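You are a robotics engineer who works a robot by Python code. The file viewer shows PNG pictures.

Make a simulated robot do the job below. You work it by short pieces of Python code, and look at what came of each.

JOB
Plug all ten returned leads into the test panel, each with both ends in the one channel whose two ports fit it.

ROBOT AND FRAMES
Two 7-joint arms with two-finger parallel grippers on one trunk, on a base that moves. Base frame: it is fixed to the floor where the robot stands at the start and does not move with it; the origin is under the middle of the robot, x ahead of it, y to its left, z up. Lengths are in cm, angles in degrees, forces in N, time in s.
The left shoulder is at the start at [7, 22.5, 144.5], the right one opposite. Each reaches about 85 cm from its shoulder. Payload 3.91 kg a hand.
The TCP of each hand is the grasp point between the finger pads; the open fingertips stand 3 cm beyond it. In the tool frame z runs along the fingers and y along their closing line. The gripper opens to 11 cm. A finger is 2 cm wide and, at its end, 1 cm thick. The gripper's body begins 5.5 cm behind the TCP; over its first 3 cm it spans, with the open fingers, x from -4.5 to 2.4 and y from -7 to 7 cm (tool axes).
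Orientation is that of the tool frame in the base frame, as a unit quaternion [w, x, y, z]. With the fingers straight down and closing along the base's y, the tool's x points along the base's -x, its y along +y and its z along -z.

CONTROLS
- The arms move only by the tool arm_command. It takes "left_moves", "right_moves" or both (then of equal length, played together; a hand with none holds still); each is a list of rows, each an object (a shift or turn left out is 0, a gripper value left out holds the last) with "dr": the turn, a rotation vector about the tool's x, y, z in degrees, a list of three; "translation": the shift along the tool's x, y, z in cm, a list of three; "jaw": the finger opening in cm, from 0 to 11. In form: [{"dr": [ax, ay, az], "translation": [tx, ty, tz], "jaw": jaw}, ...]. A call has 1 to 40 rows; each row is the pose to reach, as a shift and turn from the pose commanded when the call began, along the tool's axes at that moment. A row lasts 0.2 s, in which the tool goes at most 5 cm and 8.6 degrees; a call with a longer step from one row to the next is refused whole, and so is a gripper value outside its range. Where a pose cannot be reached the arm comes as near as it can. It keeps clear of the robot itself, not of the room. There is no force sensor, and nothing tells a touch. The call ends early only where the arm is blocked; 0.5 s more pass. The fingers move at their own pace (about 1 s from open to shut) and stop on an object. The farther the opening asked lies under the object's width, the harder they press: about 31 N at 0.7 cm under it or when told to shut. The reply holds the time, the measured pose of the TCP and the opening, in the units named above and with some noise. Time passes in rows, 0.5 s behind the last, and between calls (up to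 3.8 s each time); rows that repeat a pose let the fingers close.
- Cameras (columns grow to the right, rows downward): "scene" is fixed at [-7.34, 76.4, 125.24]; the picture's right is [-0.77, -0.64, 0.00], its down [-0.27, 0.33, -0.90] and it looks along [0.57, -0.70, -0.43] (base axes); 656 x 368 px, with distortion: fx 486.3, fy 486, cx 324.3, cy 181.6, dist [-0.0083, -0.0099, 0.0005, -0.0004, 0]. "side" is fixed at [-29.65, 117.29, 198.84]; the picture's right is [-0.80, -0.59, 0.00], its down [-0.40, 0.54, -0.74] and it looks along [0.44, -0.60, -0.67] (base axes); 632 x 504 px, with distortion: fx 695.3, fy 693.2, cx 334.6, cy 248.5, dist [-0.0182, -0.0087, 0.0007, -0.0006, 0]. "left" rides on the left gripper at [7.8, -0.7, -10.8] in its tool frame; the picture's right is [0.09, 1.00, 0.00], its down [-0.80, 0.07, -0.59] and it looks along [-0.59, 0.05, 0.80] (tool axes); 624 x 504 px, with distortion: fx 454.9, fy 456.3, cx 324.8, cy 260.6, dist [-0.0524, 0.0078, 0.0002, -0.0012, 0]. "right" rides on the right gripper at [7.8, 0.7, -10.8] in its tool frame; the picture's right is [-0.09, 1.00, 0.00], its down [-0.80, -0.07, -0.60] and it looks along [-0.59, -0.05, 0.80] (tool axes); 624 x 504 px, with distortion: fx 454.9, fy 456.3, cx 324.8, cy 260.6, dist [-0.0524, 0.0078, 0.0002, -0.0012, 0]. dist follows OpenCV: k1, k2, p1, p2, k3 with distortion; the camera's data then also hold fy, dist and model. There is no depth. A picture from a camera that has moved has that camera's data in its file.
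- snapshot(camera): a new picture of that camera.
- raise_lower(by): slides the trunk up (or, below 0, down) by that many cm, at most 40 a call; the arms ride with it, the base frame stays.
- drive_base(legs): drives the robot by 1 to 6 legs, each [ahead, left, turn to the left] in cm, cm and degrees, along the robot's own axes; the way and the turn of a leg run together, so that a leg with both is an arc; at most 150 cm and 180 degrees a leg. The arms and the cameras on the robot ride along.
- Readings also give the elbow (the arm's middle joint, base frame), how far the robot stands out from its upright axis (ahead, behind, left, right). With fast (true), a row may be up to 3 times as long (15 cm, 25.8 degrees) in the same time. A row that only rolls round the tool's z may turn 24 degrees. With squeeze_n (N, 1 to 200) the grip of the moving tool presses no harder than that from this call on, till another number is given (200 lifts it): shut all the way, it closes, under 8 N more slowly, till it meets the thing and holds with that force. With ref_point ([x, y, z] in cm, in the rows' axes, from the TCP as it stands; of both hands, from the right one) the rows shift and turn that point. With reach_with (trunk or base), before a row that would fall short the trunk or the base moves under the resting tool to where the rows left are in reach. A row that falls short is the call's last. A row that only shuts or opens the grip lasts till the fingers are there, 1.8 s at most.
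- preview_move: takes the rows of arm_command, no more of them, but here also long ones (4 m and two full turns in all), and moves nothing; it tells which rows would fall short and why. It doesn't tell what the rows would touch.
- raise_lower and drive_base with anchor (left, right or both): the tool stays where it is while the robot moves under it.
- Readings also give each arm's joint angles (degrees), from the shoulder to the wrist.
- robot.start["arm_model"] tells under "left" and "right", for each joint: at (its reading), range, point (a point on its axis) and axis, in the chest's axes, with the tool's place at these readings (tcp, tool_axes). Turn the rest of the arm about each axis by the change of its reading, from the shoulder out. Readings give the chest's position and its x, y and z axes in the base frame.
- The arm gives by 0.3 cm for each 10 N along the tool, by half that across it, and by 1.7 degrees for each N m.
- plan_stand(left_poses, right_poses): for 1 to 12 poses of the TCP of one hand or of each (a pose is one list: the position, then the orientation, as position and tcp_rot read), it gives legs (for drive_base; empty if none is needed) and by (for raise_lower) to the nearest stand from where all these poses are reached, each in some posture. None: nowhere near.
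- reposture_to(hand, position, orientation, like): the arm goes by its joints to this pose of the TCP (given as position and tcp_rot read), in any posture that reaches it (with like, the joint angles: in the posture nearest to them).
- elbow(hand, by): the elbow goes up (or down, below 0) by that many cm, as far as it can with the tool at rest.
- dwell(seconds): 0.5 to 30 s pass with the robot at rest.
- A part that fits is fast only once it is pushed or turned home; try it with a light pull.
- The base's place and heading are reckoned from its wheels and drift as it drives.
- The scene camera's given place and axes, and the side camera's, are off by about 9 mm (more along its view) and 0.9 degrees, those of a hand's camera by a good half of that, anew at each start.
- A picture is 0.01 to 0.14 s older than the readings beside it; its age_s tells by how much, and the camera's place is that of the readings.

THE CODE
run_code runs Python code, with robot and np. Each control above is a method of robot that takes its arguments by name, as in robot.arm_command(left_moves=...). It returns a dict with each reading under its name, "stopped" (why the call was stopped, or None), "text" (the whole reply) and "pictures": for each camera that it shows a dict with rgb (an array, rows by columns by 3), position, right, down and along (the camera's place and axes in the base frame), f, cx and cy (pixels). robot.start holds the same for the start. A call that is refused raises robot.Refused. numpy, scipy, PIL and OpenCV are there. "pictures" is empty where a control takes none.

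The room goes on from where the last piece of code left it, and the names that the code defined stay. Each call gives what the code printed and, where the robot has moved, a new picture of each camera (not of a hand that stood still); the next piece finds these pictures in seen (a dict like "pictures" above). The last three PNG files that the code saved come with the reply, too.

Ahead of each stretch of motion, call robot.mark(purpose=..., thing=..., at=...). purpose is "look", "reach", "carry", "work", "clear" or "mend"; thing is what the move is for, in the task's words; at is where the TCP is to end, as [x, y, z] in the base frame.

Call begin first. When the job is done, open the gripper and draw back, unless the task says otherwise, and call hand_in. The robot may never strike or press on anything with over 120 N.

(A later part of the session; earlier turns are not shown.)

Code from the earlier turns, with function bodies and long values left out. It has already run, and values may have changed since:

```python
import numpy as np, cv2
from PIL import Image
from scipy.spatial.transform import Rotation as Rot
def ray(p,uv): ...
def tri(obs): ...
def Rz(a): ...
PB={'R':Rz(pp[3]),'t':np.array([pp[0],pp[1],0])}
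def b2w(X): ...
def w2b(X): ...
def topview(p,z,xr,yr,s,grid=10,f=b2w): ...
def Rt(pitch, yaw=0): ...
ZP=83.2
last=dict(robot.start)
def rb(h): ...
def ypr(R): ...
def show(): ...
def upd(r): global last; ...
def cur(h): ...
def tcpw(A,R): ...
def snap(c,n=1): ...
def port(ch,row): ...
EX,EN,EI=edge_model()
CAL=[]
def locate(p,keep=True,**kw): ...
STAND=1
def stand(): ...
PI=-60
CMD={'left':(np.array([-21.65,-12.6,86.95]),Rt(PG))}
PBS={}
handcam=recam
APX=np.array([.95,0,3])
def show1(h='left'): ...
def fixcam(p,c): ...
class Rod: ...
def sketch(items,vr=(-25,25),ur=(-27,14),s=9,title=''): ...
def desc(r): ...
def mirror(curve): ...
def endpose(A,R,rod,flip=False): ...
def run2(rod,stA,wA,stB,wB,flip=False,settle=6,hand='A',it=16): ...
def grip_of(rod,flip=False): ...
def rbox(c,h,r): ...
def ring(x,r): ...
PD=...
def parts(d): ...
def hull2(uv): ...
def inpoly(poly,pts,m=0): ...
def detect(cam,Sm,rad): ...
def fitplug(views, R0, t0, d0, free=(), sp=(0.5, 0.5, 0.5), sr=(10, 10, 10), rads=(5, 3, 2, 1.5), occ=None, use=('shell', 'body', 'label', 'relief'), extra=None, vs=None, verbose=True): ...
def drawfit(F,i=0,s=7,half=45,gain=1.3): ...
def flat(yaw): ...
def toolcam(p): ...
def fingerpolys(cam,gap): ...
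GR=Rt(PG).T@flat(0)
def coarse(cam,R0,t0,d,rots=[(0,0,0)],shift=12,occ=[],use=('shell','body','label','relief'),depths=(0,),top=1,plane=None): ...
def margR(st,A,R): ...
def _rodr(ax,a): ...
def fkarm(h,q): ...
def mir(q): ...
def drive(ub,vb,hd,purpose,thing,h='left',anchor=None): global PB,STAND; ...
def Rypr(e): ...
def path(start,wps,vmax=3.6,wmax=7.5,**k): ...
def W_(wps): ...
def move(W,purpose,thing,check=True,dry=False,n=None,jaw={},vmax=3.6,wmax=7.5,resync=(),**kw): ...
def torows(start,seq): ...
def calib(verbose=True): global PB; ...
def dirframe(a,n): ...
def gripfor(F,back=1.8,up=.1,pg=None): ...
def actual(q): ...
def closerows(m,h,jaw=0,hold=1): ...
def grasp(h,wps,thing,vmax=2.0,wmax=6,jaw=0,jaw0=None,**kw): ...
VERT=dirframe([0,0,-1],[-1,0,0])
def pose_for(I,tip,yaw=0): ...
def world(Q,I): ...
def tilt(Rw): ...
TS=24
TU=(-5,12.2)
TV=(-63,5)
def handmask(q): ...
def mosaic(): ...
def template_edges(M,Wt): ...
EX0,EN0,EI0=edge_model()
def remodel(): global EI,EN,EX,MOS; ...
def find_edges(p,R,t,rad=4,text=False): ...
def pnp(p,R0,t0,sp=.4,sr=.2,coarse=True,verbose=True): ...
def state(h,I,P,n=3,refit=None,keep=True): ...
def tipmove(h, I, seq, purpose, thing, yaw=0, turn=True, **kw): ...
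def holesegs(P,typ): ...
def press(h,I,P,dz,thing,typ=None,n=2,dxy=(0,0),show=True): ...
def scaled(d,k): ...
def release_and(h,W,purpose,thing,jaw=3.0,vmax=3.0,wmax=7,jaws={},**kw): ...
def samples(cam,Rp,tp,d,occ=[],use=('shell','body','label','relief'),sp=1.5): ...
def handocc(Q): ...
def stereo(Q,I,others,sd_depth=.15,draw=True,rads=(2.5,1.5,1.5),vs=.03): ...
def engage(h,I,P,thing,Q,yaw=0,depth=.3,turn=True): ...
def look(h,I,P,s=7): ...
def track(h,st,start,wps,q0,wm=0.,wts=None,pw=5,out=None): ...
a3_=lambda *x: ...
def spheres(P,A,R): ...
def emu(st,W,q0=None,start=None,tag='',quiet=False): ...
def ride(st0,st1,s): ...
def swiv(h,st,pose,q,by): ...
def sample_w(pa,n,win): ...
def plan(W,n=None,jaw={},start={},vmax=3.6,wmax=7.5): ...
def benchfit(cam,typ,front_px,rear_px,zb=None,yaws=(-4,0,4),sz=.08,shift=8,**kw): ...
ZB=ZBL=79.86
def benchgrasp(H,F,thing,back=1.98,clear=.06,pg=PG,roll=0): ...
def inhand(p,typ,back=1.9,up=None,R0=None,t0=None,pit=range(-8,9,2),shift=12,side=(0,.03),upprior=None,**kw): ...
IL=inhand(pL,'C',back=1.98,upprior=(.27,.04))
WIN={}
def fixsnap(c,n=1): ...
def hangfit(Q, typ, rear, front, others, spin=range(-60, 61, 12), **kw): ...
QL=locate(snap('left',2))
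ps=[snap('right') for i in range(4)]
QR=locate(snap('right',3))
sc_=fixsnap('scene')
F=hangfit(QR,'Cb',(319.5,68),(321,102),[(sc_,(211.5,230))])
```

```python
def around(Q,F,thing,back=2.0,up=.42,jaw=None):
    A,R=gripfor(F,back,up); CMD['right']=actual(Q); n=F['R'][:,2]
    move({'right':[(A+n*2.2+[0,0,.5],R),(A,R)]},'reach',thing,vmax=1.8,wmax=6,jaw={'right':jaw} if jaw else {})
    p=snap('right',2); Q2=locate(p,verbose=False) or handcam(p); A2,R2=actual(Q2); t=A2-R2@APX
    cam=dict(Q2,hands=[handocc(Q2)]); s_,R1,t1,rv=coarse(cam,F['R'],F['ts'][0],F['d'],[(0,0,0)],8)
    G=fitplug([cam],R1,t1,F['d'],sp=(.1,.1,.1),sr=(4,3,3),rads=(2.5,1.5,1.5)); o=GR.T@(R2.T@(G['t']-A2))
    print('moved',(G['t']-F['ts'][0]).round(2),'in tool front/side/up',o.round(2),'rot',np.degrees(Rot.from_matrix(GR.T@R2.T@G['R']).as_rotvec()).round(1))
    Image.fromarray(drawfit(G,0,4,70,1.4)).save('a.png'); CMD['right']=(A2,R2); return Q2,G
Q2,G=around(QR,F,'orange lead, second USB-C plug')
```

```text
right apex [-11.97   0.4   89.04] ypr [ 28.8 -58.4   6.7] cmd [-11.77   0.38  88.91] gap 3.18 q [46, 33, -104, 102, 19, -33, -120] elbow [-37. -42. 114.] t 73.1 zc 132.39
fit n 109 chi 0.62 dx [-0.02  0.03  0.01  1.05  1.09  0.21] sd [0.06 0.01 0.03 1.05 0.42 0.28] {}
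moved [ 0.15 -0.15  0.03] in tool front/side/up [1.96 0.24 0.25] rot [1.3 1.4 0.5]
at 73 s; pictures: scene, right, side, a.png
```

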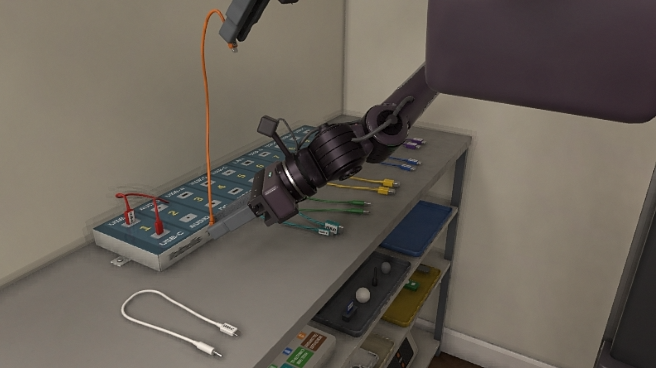

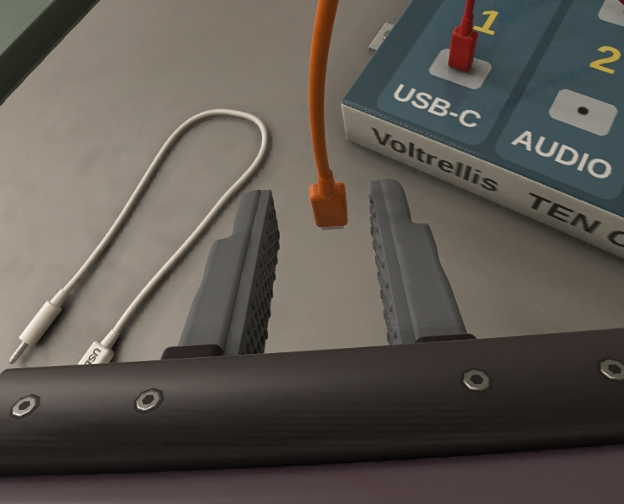

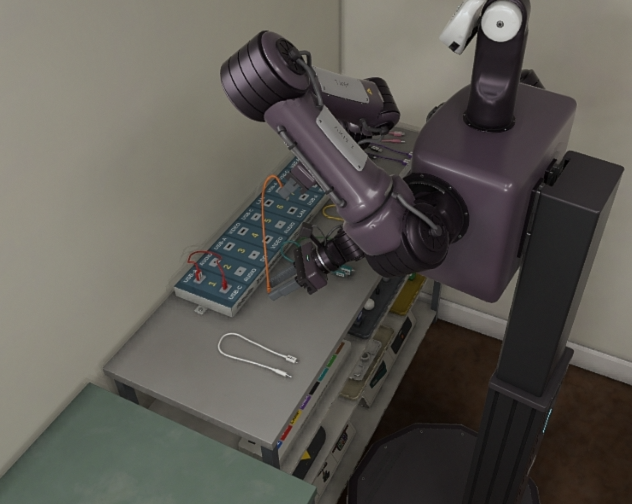

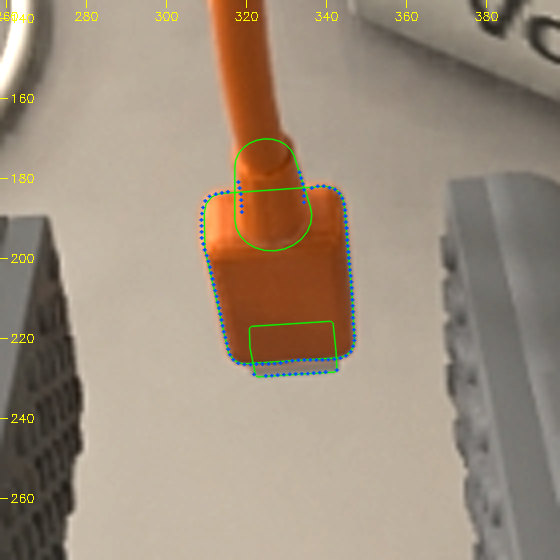

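```python
def closeon(G,thing,typ,back=2.0,up=.42):
    R=CMD['right'][1]; A=G['t']-G['R']@np.array([back,0,up]); grasp('right',[(A,R)],thing)
    p=snap('right',3); Q=locate(p,verbose=False) or handcam(p); A2,R2=actual(Q); e=GR.T@(R2.T@(G['t']-A2)); print('expected',e.round(2))
    I=inhand(p,typ,back=e[0],up=e[2],pit=(-4,-2,0,2,4),shift=7,upprior=(e[2],.07)); Image.fromarray(drawfit(I,0,6,40,1.6)).save('a.png'); CMD['right']=(A2,R2); return I,Q
IR,QR=closeon(G,'orange lead, second USB-C plug','Cb')
st=stand(); st1=(-59.3,-29,-40,st[3]); q2={h:last[h+'_joint angles'] for h in('left','right')}; q2['right']=swiv('right',st,CMD['right'],q2['right'],-5)
s=ride(st,st1,CMD); v=-57.6; print({h:x[0].round(0) for h,x in s.items()},q2['right'].round())
q,s=emu(st1,{'right':[s['right']]},q2,s,'  arrive')
q,s=emu(st1,{'left':[([-5,v+3,104],Rt(-55,-12)),([7,v,87],Rt(PI))],'right':[([-14,v-8,91],Rt(PI,5)),([-5,v-13,90],Rt(PI,0))]},q2,s,'  far')
```

```text
right apex [-11.58   0.22  88.93] ypr [ 28.3 -58.3   6.9] cmd [-11.65   0.21  88.95] gap 1.12 q [46, 33, -103, 102, 19, -33, -120] elbow [-37. -42. 114.] t 74.6 zc 132.39
expected [ 2.04 -0.04  0.42]
fit n 51 chi 0.60 dx [ 0.05  0.   -0.    0.18 -0.63  0.03] sd [0.1  0.02 0.05 0.78 0.49 0.45] {}
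in hand: front/side/up [ 2.11  -0.002  0.405] rot [0.18 1.37 0.03] tip [ 2.726 -0.002  0.391] coarse 0.155 (0, 2, 0)
{'left': array([-23., -52., 116.]), 'right': array([-18., -52.,  89.])} [  26.   32.  -79.  101.   11.  -30. -135.]
  arrive | r err 0.0 m 37 v>-76 u<-18.5 q[26, 32, -79, 101, 11, -30, -135] elb[-69, -69, 109] | apart 9.8
  far | l err 0.0 m  6 v>-64 u<7.0 q[73, -5, -137, 38, -56, -39, 11] elb[-21, -37, 122] | r err 0.0 m 37 v>-80 u<-5.0 q[46, 21, -71, 63, -10, -9, -126] elb[-58, -71, 113] | apart 2.5
at 75 s; pictures: scene, right, side, a.png
```

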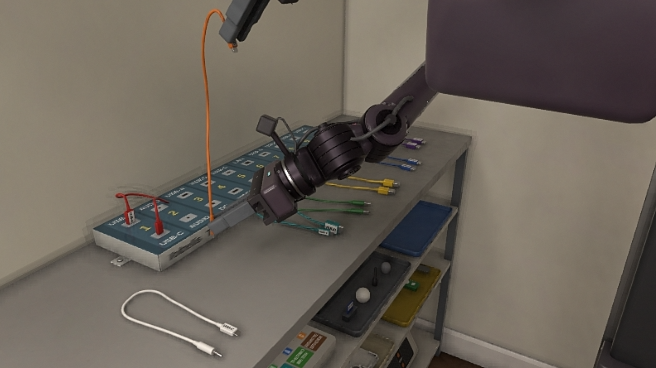

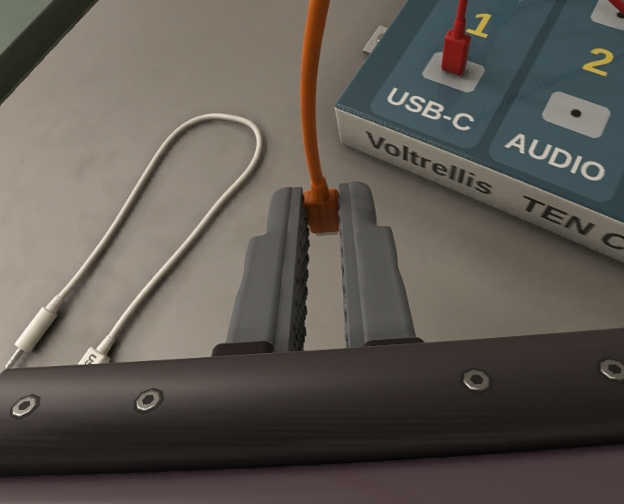

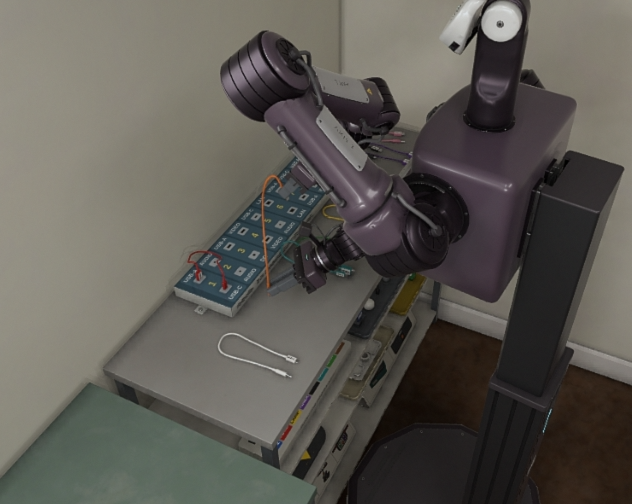

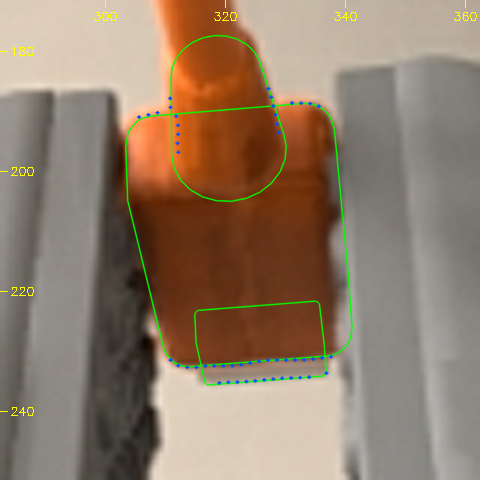

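```python
def drive(ub,vb,hd,purpose,thing,h='left',anchor=None,nleg=None):
    global STAND,PB
    x,y,th=last['robot x, y, heading']; yawB=np.degrees(np.arctan2(PB['R'][1,0],PB['R'][0,0]))
    c0=np.array(last['chest position']); c0=(c0-Rz(th)@[.5,0,0])*.7+np.array([x,y,0])*.3; c0[2]=0; p0=w2b(c0); h0=th-yawB
    dth=hd-h0; Dw=np.array([ub-p0[0],vb-p0[1],0]); n=nleg or 1
    while not nleg and np.linalg.norm(Dw)/n/2*np.tan(np.radians(abs(dth)/n/4))>.8: n+=1
    legs=[]
    for k in range(n):
        a=np.radians(dth/n); l=Rz(-(h0+dth*k/n)-dth/n/2)@Dw/n*(1 if abs(a)<1e-3 else (a/2)/np.sin(a/2)); legs.append([float(l[0]),float(l[1]),float(dth/n)])
    t,R=rb(h); at=t if anchor else np.array([ub,vb,0])+Rz(dth)@(t-[p0[0],p0[1],0])
    robot.mark(purpose=purpose,thing=thing,at=b2w(at).round(1).tolist())
    r=upd(robot.drive_base(legs=legs,**({'anchor':anchor} if anchor else {})))
    if r['stopped']: print('STOPPED',r['text'])
    STAND+=1; PB={'R':PB['R'].copy(),'t':PB['t'].copy()}; PBS[STAND]=PB
    for k in('left','right'): CMD[k]=cur(k)
    print('legs',np.round(legs,1).tolist(),'stand',np.round(stand(),1),'t',last['t']); return r
def relocal(hs=('left','right')):
    # after a drive: find the panel anew from the hand cameras
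    Q={}
    for h in hs:
        q=locate(snap(h,2),sp=1.5,sr=1.)
        if q is not None: Q[h]=q
    if Q: calib()
    for k in('left','right'): CMD[k]=cur(k)
    print('stand',np.round(stand(),1)); return Q
robot.mark(purpose='carry',thing='orange lead',at=tcpw(*CMD['right']))
r=upd(robot.elbow(hand='right',by=-5)); show1('right')
drive(-59.5,-29,-40,'carry','orange lead'); show()
Q=relocal()
```

```text
right apex [-11.57   0.18  88.91] ypr [ 28.3 -58.5   6.5] cmd [-11.58   0.19  88.97] gap 1.12 q [26, 33, -80, 102, 12, -30, -135] elbow [-44. -42. 109.] t 75.9 zc 132.37
legs [[3.1, -12.7, -16.9], [6.6, -11.2, -16.9]] stand [-59.1 -29.7 -39.6 132.3] t 78.7
left apex [-23.17 -52.51 116.34] ypr [-33.8 -37.6   0.2] gap 1.1 q [141, 13, -111, 135, -72, -1, 34] elbow [-22. -25. 155.]
right apex [-18.34 -53.22  88.82] ypr [ -5.6 -58.5   7. ] gap 1.12 q [26, 33, -80, 102, 12, -30, -135] elbow [-68. -70. 109.]
t 78.7 chest [-59.1 -29.7 132.3] hd -39.6 stopped None
pnp left n 292+0/292 rms 0.07 dx [-0.07  0.05  0.05  0.07 -0.01 -0.06] sd [0.08 0.13 0.06]
pnp right n 75+0/75 rms 0.08 dx [-0.09  0.07 -0.01  0.11 -0.13  0.11] sd [0.29 0.25 0.3 ]
HE L [-0.01 -0.56 -0.5   0.21 -0.11 -0.3 ] R [ 0.14  0.01  0.08 -0.35 -0.02  0.24] finger [0.952 0.078] dz 0.13 stand [0.   0.14 0.3 ] cost 41.1/154
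stand [-59.1 -29.6 -39.6 132.3]
at 79 s; pictures: scene, right, left, side
```

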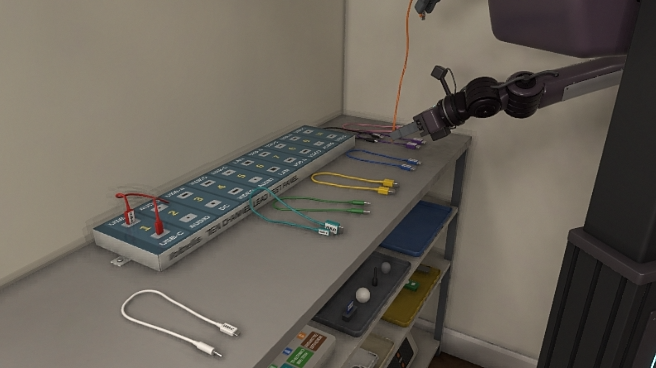

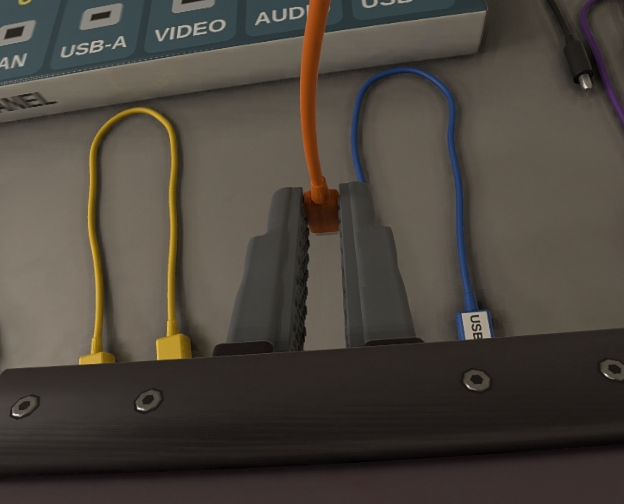

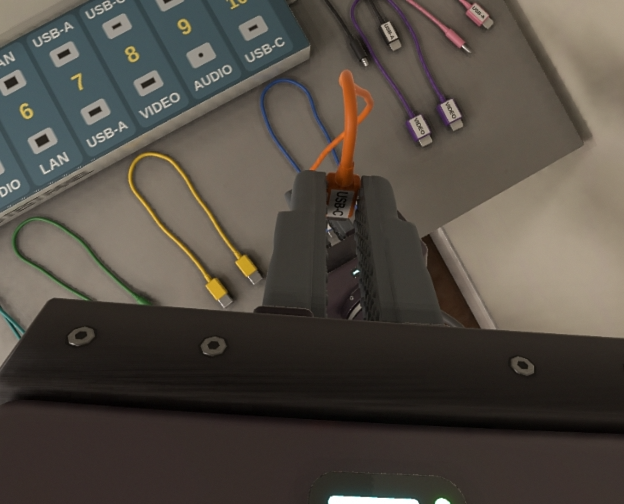

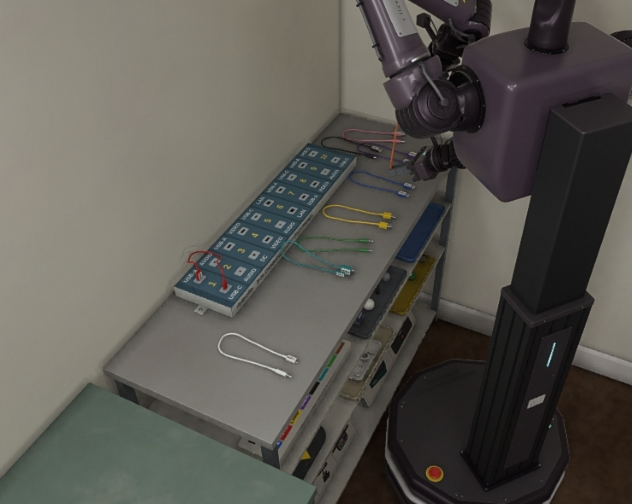

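```python
WORD={1:('C','A'),2:('AU','AU'),3:('DC','A'),4:('V','V'),5:('AU','C'),6:('L','L'),7:('A','A'),8:('V','C'),9:('AU','A'),10:('C','C')}
def remodel():
    global EX,EN,EI,MOS
    MOS=mosaic(); X,N=template_edges(*MOS); ch=np.round(-X[:,1]/6.4).astype(int)+1; zone=np.where(X[:,0]<0,0,np.where(X[:,0]>7.2,1,2))
    q=np.array([MOS[1][int((TU[1]-x[0])*TS),int((TV[1]-x[1])*TS)] for x in X]); XX=[X[zone==2]]; NN=[N[zone==2]]
    for c in range(1,11):
        for row in(0,1):
            cand=[k for k in range(1,11) if WORD[k][row]==WORD[c][row] and ((ch==k)&(zone==row)).sum()>10]
            if not cand: continue
            qual={k:np.percentile(q[(ch==k)&(zone==row)],10)*((ch==k)&(zone==row)).sum()**3*(4 if k==c else 1) for k in cand}; k=max(qual,key=qual.get); m=(ch==k)&(zone==row)
            XX.append(X[m]+[0,6.4*(k-c),0]); NN.append(N[m])
    X=np.concatenate(XX); N=np.concatenate(NN); EX=np.r_[EX0,X]; EN=np.r_[EN0,N]; EI=np.r_[EI0,np.full(len(X),-1)]; return X
print(len(remodel()))
def far_hover(ch,IL,thing,wait=None,via=None,typ=None,vmax=3.0):
    P=port(ch,1); v=P[1]; hv=pose_for(IL,P+[-.35,0,.75]); a0,R0=CMD['left']; y0=ypr(R0)[0]; b0,S0=CMD['right']
    wait=wait or ([-5,v-13,90.5],Rt(PI,0))
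    W={'left':[(via or [-5,v+(a0[1]-v)*.3,104],Rt(-54,y0*.35)),(hv[0]+[-1.5,0,4],hv[1]),hv],'right':[((b0+wait[0])/2+[-2,-2,1.5],Rt(PI,(ypr(S0)[0]+ypr(wait[1])[0])/2)),wait]}
    WIN.clear(); WIN.update(right=(0,.7)); emu(stand(),W)
    move(W,'carry',thing,vmax=vmax); WIN.clear()
    Q,tip=state('left',IL,P); Rw,tw,tip=world(Q,IL); Image.fromarray(drawfit(dict(views=[Q],R=Rw,ts=[tw],d=IL['d']),0,6,42,1.7)).save('a.png'); return P,Q
P,QL=far_hover(10,IL,'orange lead, first USB-C plug')
```

```text
2009
 | l err 0.0 m  6 v>-65 u<7.2 q[73, -4, -138, 40, -55, -39, 11] elb[-20, -37, 122] | r err 0.0 m 38 v>-80 u<-5.0 q[45, 22, -71, 66, -10, -11, -126] elb[-58, -72, 113] | apart 2.3
left apex [  7.1  -57.65  86.77] ypr [ -0.8 -59.7   0.4] cmd [  7.15 -57.6   86.58] gap 1.1 q [72, 1, -126, 44, -53, -49, 3] elbow [-18. -35. 122.] t 83.0 zc 132.46
right apex [ -4.94 -70.39  90.68] ypr [ -0.2 -60.1  -0. ] cmd [ -5.  -70.6  90.5] gap 1.12 q [44, 22, -70, 69, -9, -12, -126] elbow [-59. -71. 113.] t 83.0 zc 132.46
pnp left n 62+190/253 rms 0.23 dx [ 0.09  0.12 -0.02  0.04  0.01 -0.04] sd [0.03 0.03 0.03]
tip-port [-0.317  0.062  0.869] tilt [ 0.14  0.06 -0.08]
at 83 s; pictures: scene, right, left, side, a.png
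```

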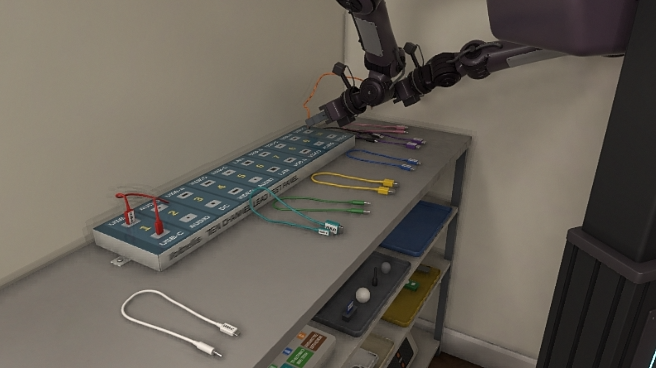

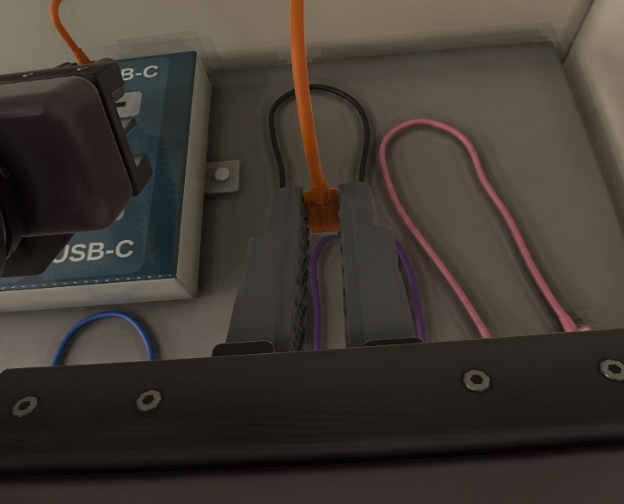

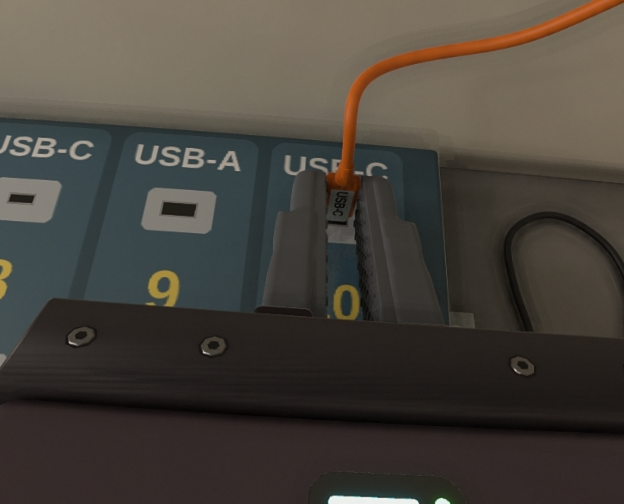

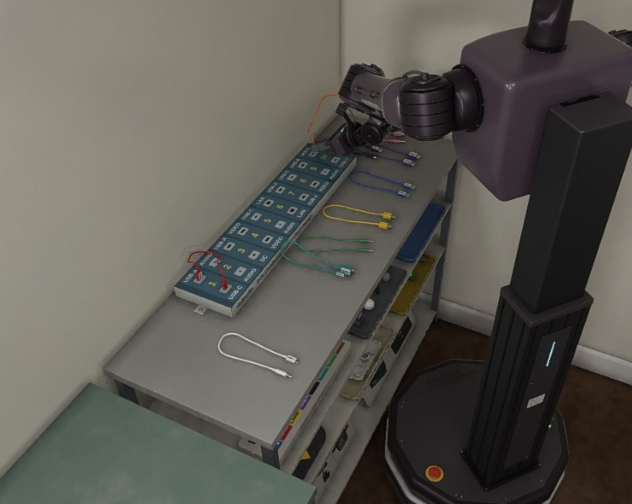

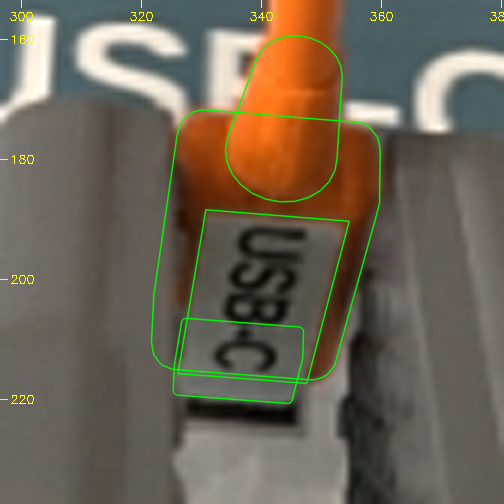

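```python
HR=handcam(snap('right',2))
def engage(h,I,P,thing,Q,yaw=0,depth=.45,keepv=.25,s=6):
    Rw,tw,tip=world(Q,I); d=tip-P; turn=np.abs(tilt(Rz(-yaw)@Rw)).max()>.7; o=np.array([0,keepv*np.clip(d[1],-.2,.2),0])
    seq=[P+[d[0]*.35-.05,d[1]*.2,.2+.35*max(d[2]-.3,0)],P+[-.07,0,.17],P+[-.03,0,.08],P+[0,0,0],P+[0,0,-depth/2],P+[0,0,-depth]]
    if np.linalg.norm(d)<.45: seq=seq[1:]
    CMD[h]=actual(Q); tipmove(h,I,[x+o for x in seq],'work',thing,yaw,turn)
    return look(h,I,P,s)
QL,tip=engage('left',IL,P,'orange lead, first USB-C plug',QL)
```

```text
pnp left n 56+175/233 rms 0.22 dx [-0.04  0.1   0.02  0.11 -0.01 -0.02] sd [0.03 0.03 0.03]
tip-port [-0.01   0.067 -0.058] tilt [ 0.   -0.53 -0.08]
commanded tip [ 0.    0.02 -0.45] short by [-0.01  0.05  0.39] gap 1.1 t 84.5
at 84 s; pictures: scene, left, side, a.png
```

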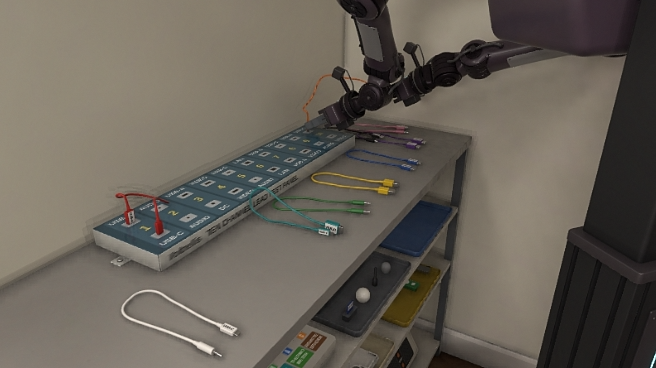

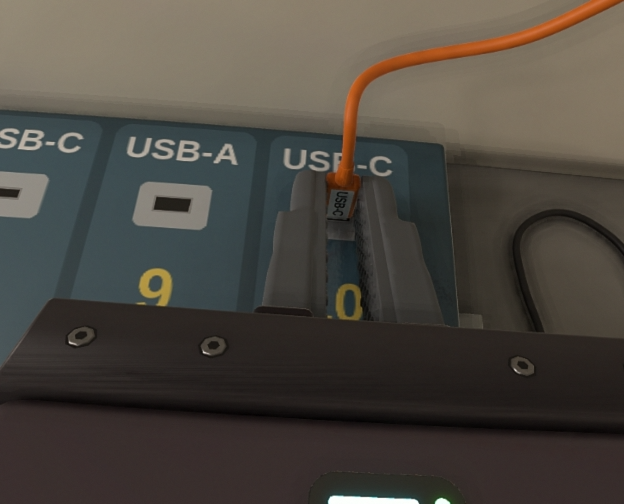

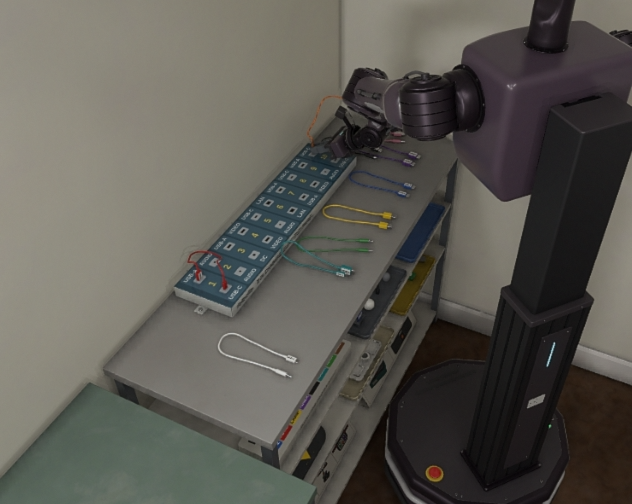

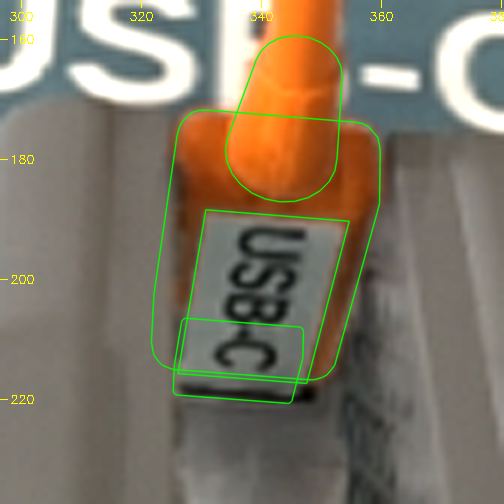

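```python
def cmdtip(h,I): return CMD[h][0]+CMD[h][1]@(I['tip']-APX)
def seat(h,I,P,thing,tip,over=.9,exp=None,pull=.18):
    exp=-(I['d']['l']-.1) if exp is None else exp; ct=cmdtip(h,I)-P; e=(tip-P)[:2]
    dz=ct[2]-(exp-over); Q,tip=press(h,I,P,dz,thing,n=max(3,int(dz/.25)),dxy=(0,-.6*e[1]*(abs(e[1])>.04)),show=False); z1=(tip-P)[2]
    if z1>exp+.12:
        print('NOT HOME'); Rw,tw,_=world(Q,I); Image.fromarray(drawfit(dict(views=[Q],R=Rw,ts=[tw],d=I['d']),0,6,42,2)).save('a.png'); return Q,tip,False
    ct=cmdtip(h,I); Q,tip=press(h,I,P,(ct-tip)[2]-pull,thing,n=3,dxy=(tip-ct)[:2]*.7)
    ok=abs((tip-P)[2]-z1)<.06; print('HOLDS' if ok else 'CAME UP','body front above panel %.2f'%((tip-P)[2]+I['d']['l'])); return Q,tip,ok
QL,tip,ok=seat('left',IL,P,'orange lead, first USB-C plug',tip)
```

```text
pnp left n 52+175/229 rms 0.24 dx [0.09 0.04 0.01 0.06 0.02 0.07] sd [0.03 0.03 0.03]
tip-port [ 0.032  0.028 -0.5  ] tilt [-0.01 -1.14 -0.  ]
commanded tip [ 0.   -0.02 -1.42] short by [0.03 0.05 0.92] gap 1.1 t 85.3
pnp left n 52+173/228 rms 0.24 dx [ 0.1   0.1   0.01  0.05 -0.07  0.03] sd [0.03 0.03 0.03]
tip-port [ 0.053  0.029 -0.503] tilt [ 0.12  0.15 -0.13]
commanded tip [ 0.02  0.01 -0.32] short by [ 0.03  0.02 -0.18] gap 1.1 t 86.2
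HOLDS body front above panel 0.11
at 86 s; pictures: scene, left, side, a.png
```

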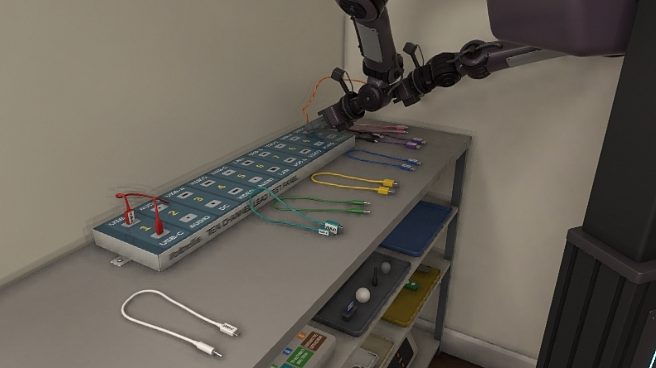

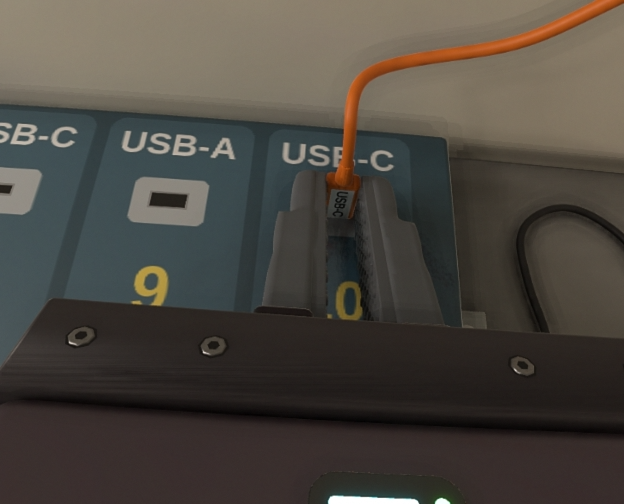

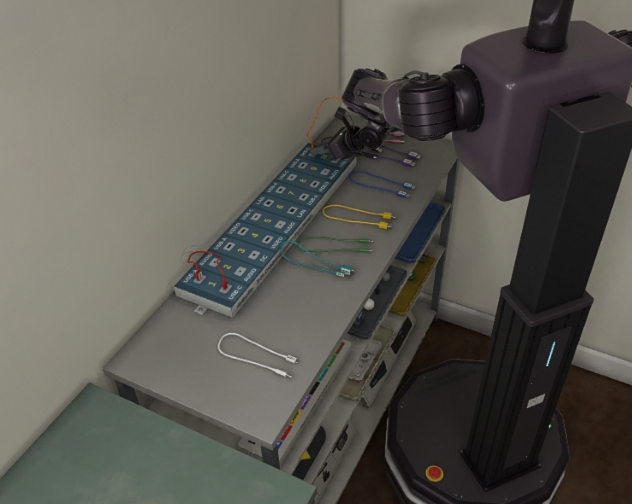

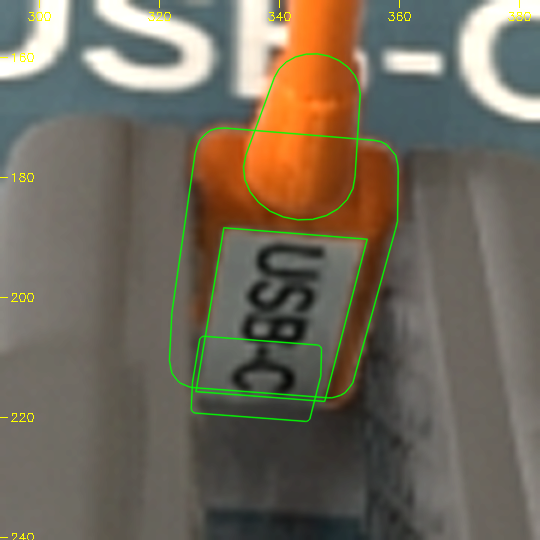

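```python
def near_hover(ch,IR,thing,park=None,jaw=3.0):
    P=port(ch,0); v=P[1]; hv=pose_for(IR,P+[-.35,0,.75]); a0=CMD['left'][0]; b0,S0=CMD['right']
    park=park or [([-3,v+9,91],Rt(-52,-8)),([-8,v+17,95],Rt(-35,-12))]
    W={'right':[((b0+hv[0])/2+[-1,0,1.5],Rt(PI,ypr(S0)[0]/2)),hv],'left':[(a0+[-3,.4,1.2],Rt(PI))]+park}
    WIN.clear(); WIN.update(left=(0,.75),right=(.4,1)); emu(stand(),W)
    release_and('left',W,'carry',thing,jaw=jaw,vmax=3.0); WIN.clear()
    Q,tip=state('right',IR,P); Rw,tw,tip=world(Q,IR); Image.fromarray(drawfit(dict(views=[Q],R=Rw,ts=[tw],d=IR['d']),0,6,42,1.7)).save('a.png'); return P,Q
P,QR=near_hover(10,IR,'orange lead, second USB-C plug')
QL=locate(snap('left',2))
```

```text
| r err 0.0 m 26 v>-79 u<0.1 q[42, 3, -76, 54, -1, -17, -129] elb[-52, -64, 111] | l err 0.0 m  8 v>-63 u<7.1 q[89, 45, -117, 120, -74, -48, 14] elb[-10, -16, 131] | apart -0.1
right apex [  0.21 -57.45  86.7 ] ypr [  0.5 -58.5  -0. ] cmd [  0.11 -57.6   86.67] gap 1.12 q [43, 4, -76, 56, -1, -18, -129] elbow [-52. -64. 110.] t 90.9 zc 132.16
left apex [ -8.06 -40.34  95.  ] ypr [-11.6 -35.2  -0.1] cmd [ -8.  -40.6  95. ] gap 2.98 q [92, 44, -119, 121, -75, -47, 17] elbow [-10. -16. 131.] t 90.9 zc 132.16
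pnp right n 167+400/578 rms 0.23 dx [ 0.02 -0.01  0.05  0.07 -0.09  0.06] sd [0.01 0.01 0.01]
tip-port [-0.163  0.215  0.985] tilt [-0.01 -0.07  0.3 ]
pnp left n 200+242/442 rms 0.18 dx [ 0.01  0.05 -0.06  0.04 -0.07 -0.05] sd [0.07 0.02 0.03]
at 91 s; pictures: scene, right, left, side, a.png
```

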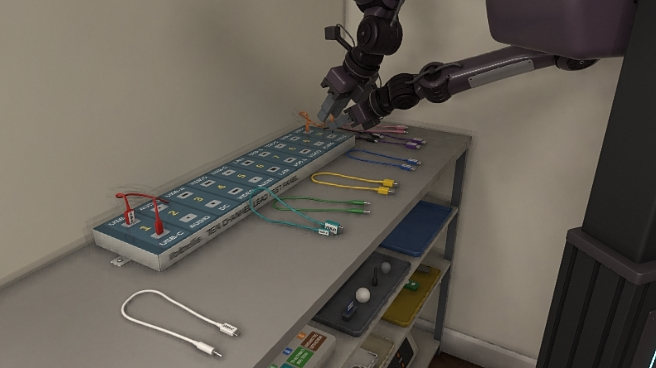

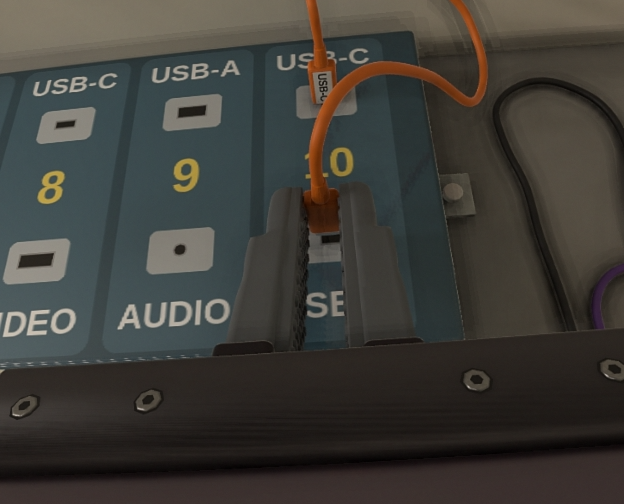

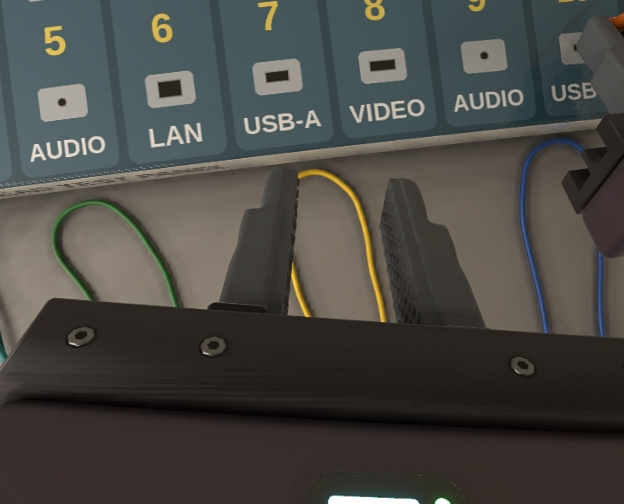

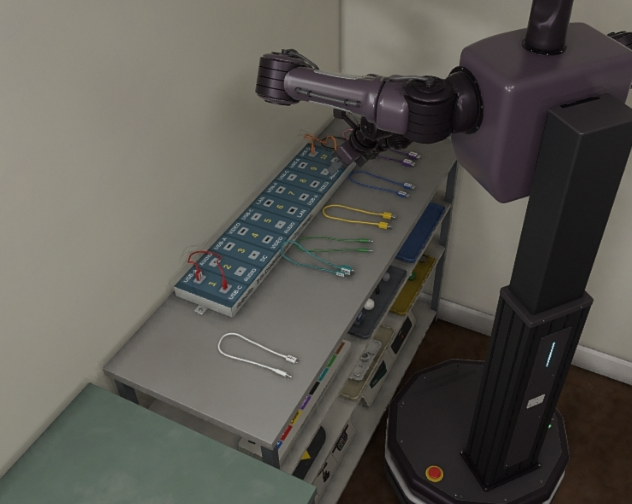

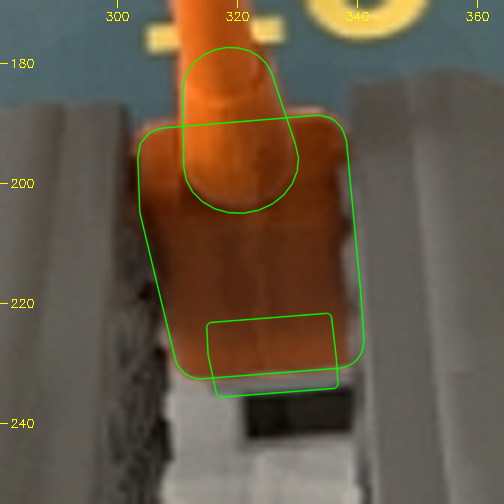

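```python
def retrack(Q,I,use=('shell','body','label','relief'),rads=(2.5,1.5,1.5),draw=True):
    cam=toolcam(Q); cam['whiteplug']=I.get('white'); cam['gap']=Q['read'][Q['cam']+'_finger_gap']; r_=I['t']-cam['position']; r_/=np.linalg.norm(r_)
    F=fitplug([cam],I['R'],I['t'],I['d'],sp=(.2,.05,.2),sr=(.5,2,.5),rads=rads,use=use,extra=lambda R,t,d:[(t-I['t'])@r_/.03],verbose=False)
    F['tip']=F['t']+F['R'][:,0]*F['d']['l']; F['white']=I.get('white')
    print('retrack: tip change',(GR.T@(F['tip']-I['tip'])).round(3),'turn',np.degrees(Rot.from_matrix(I['R'].T@F['R']).as_rotvec()).round(2))
    if draw: Image.fromarray(drawfit(F,0,6,42,1.8)).save('b.png')
    return F
IR=retrack(QR,IR)
QR,tip=engage('right',IR,P,'orange lead, second USB-C plug',QR)
```

```text
retrack: tip change [ 0.    -0.005 -0.003] turn [-0.02  0.2   0.21]
pnp right n 147+410/567 rms 0.25 dx [ 0.14 -0.   -0.04  0.1  -0.02  0.18] sd [0.01 0.01 0.01]
tip-port [ 0.018  0.06  -0.14 ] tilt [-0.2  -0.8   0.33]
commanded tip [ 0.    0.05 -0.45] short by [0.02 0.01 0.31] gap 1.12 t 92.5
at 93 s; pictures: scene, right, side, b.png, a.png
```

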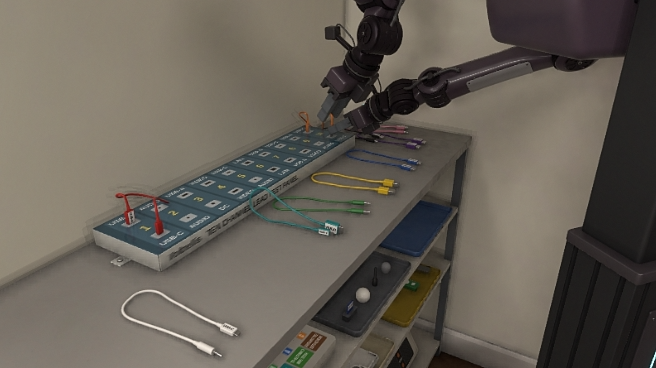

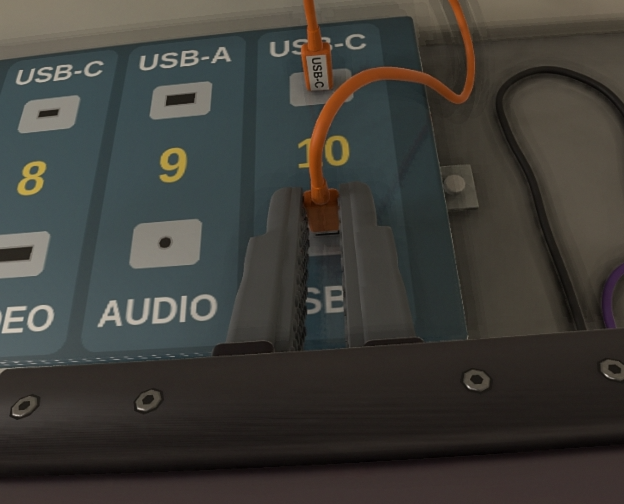

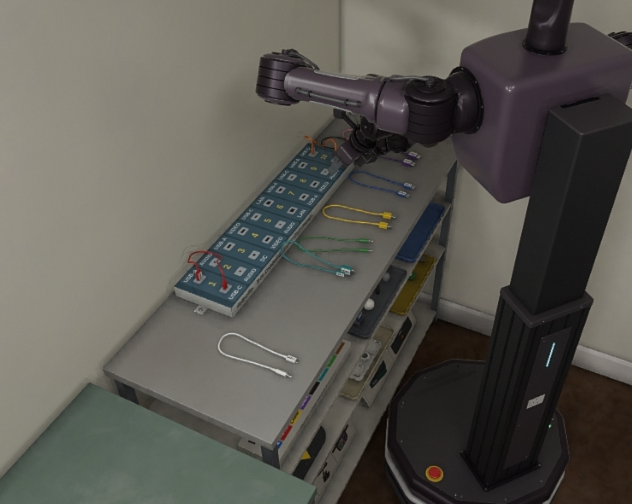

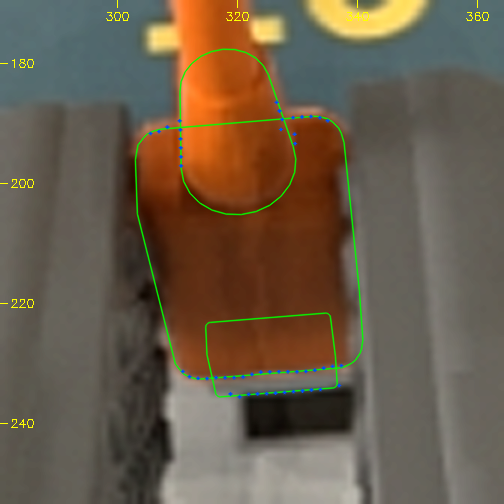

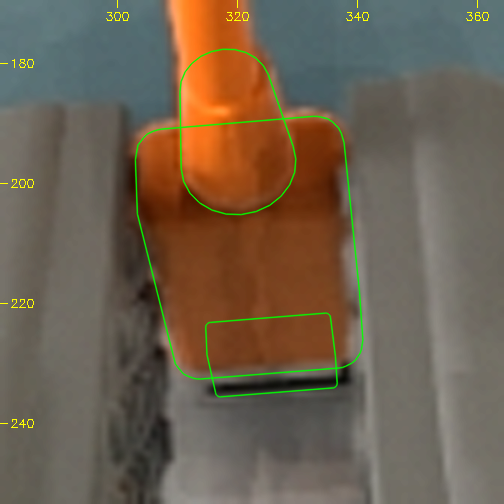

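```python
QR,tip,ok=seat('right',IR,P,'orange lead, second USB-C plug',tip)
I_=lambda X:X
QLc=[q for q in CAL if q['cam']=='left' and q['stand']==STAND][0]
a=topview(QLc,ZB+.6,(-24,13),(-90,-58),22,grid=4,f=I_); b=topview(HR,ZB+.4,(-24,13),(-90,-58),22,grid=4,f=I_)
Image.fromarray(np.clip(np.hstack([a,b])*1.4,0,255).astype(np.uint8)).save('a.png')
```

```text
pnp right n 145+424/579 rms 0.25 dx [ 0.07  0.02 -0.1   0.07  0.06  0.15] sd [0.01 0.01 0.01]
tip-port [ 0.036  0.03  -0.689] tilt [-0.11 -1.23  0.3 ]
commanded tip [ 0.    0.01 -1.42] short by [0.04 0.02 0.73] gap 1.12 t 93.4
pnp right n 146+421/580 rms 0.25 dx [ 0.03  0.03 -0.06  0.08 -0.02  0.19] sd [0.01 0.01 0.01]
tip-port [ 0.023  0.028 -0.684] tilt [-0.19 -0.23  0.39]
commanded tip [ 0.02  0.03 -0.51] short by [-0.    0.   -0.17] gap 1.12 t 94.4
HOLDS body front above panel -0.07
at 94 s; pictures: scene, right, side, a.png
```

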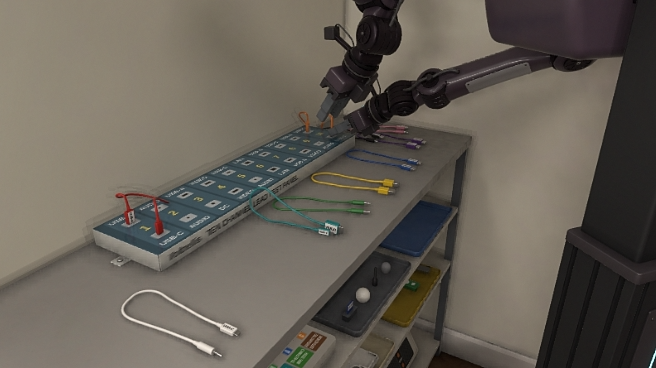

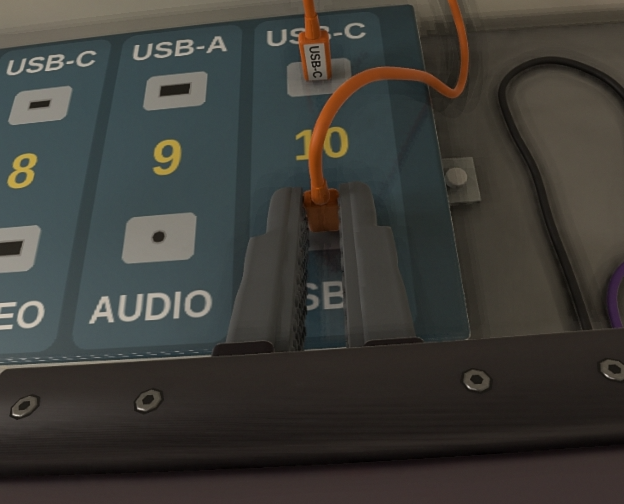

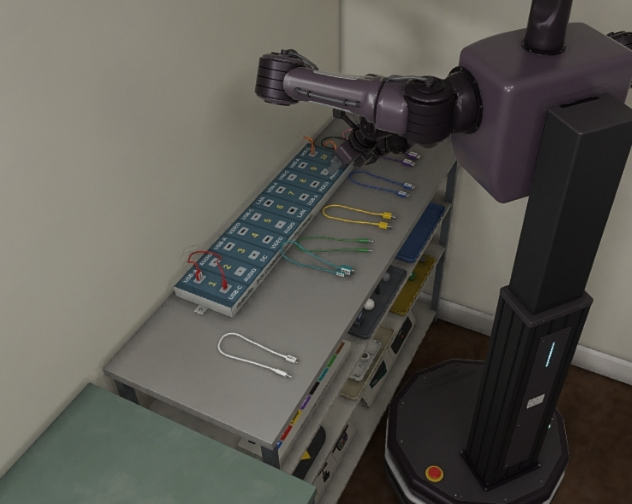

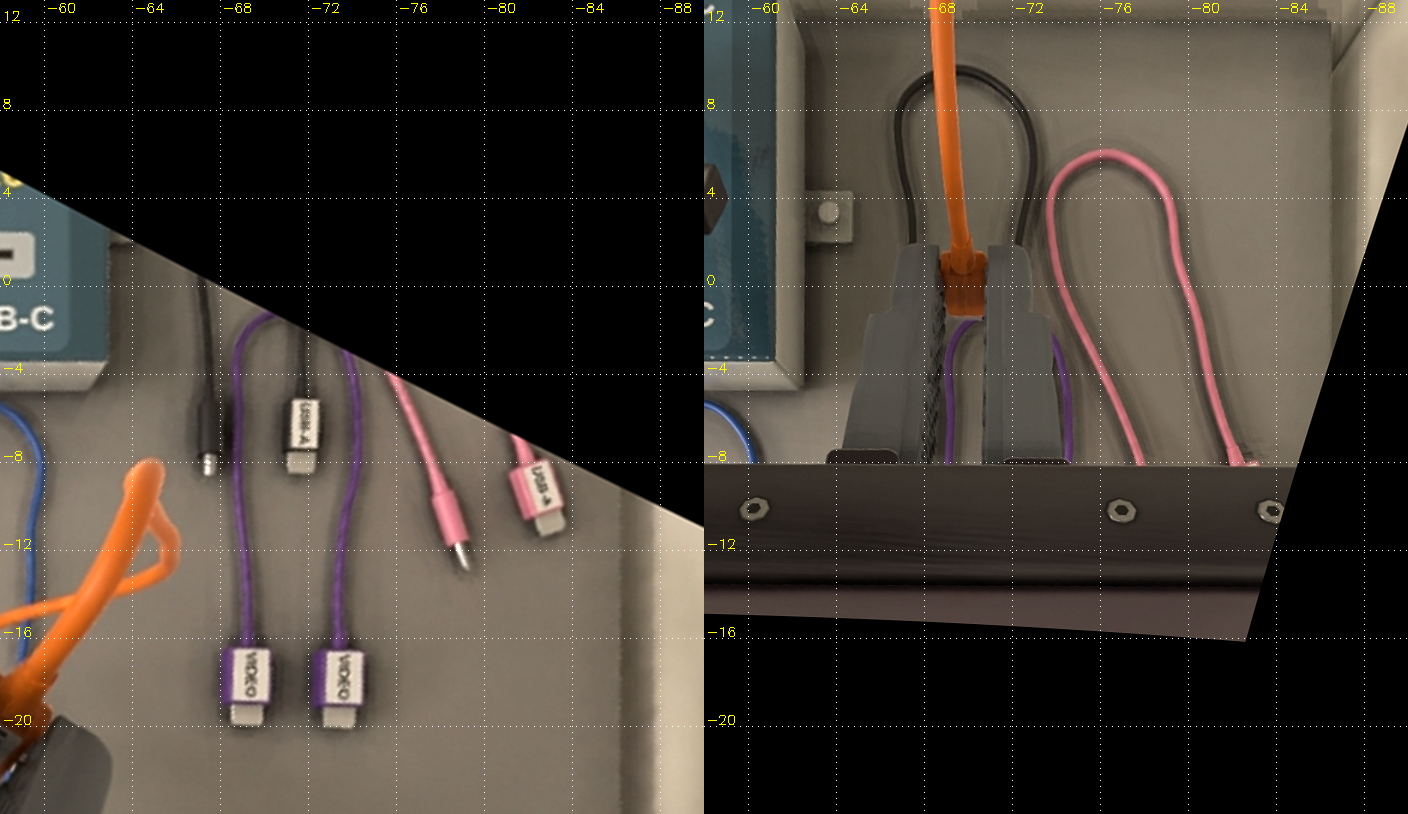

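```python
QR=locate(snap('right',5),keep=False); J=retrack(QR,IR,use=('body','relief'),rads=(3,2,1.5))
def seated(Qs,ch,row,typ,use=('body','label','relief'),draw=True,name='a.png',R=None):
    SP=port(ch,row); V=[dict(q,floor=ZP+.15) for q in Qs]; d=PD[typ]; best=None
    for z in np.arange(-.2,.7,.04):
        o=coarse(V[0],VERT if R is None else R,SP+[0,0,z],d,shift=1,use=use)
        if best is None or o[0]>best[0]: best=(o[0],z)
    F=fitplug(V,VERT if R is None else R,SP+[0,0,best[1]],d,sp=(.3,.03,.015),sr=(.7,.7,.7),rads=(2.5,1.5,1.5),use=use,verbose=False); print('seated',ch,row,typ,'front',(F['t']-SP).round(3),'sd %.3f'%F['sd'][0],'tilt',tilt(F['R']).round(1))
    if draw: Image.fromarray(np.hstack([drawfit(F,i,7,35,1.5) for i in range(len(V))])).save(name)
    return F
F=seated([QR],10,1,'C')
F=seated([dict(QR,hands=[handocc(QR)])],10,0,'Cb',name='c.png')
Qred=[q for q in CAL if q['cam']=='right' and q['stand']==2][-1]
F=seated([Qred],1,0,'Cb',draw=False)
```

```text
pnp right n 146+421/580 rms 0.25 dx [ 0.03  0.03 -0.07  0.08 -0.03  0.19] sd [0.01 0.01 0.01]
retrack: tip change [-0.013  0.003 -0.019] turn [ 0.08 -0.54  0.01]
seated 10 1 C front [-0.001  0.028  0.098] sd 0.018 tilt [-0.1 -0.1 -0.6]
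seated 10 0 Cb front [-0.     0.012  0.041] sd 0.048 tilt [-0.4 -0.1  0. ]
seated 1 0 Cb front [-0.003  0.026  0.119] sd 0.022 tilt [-0.5  0.3  0. ]
at 94 s; pictures: b.png, a.png, c.png
```

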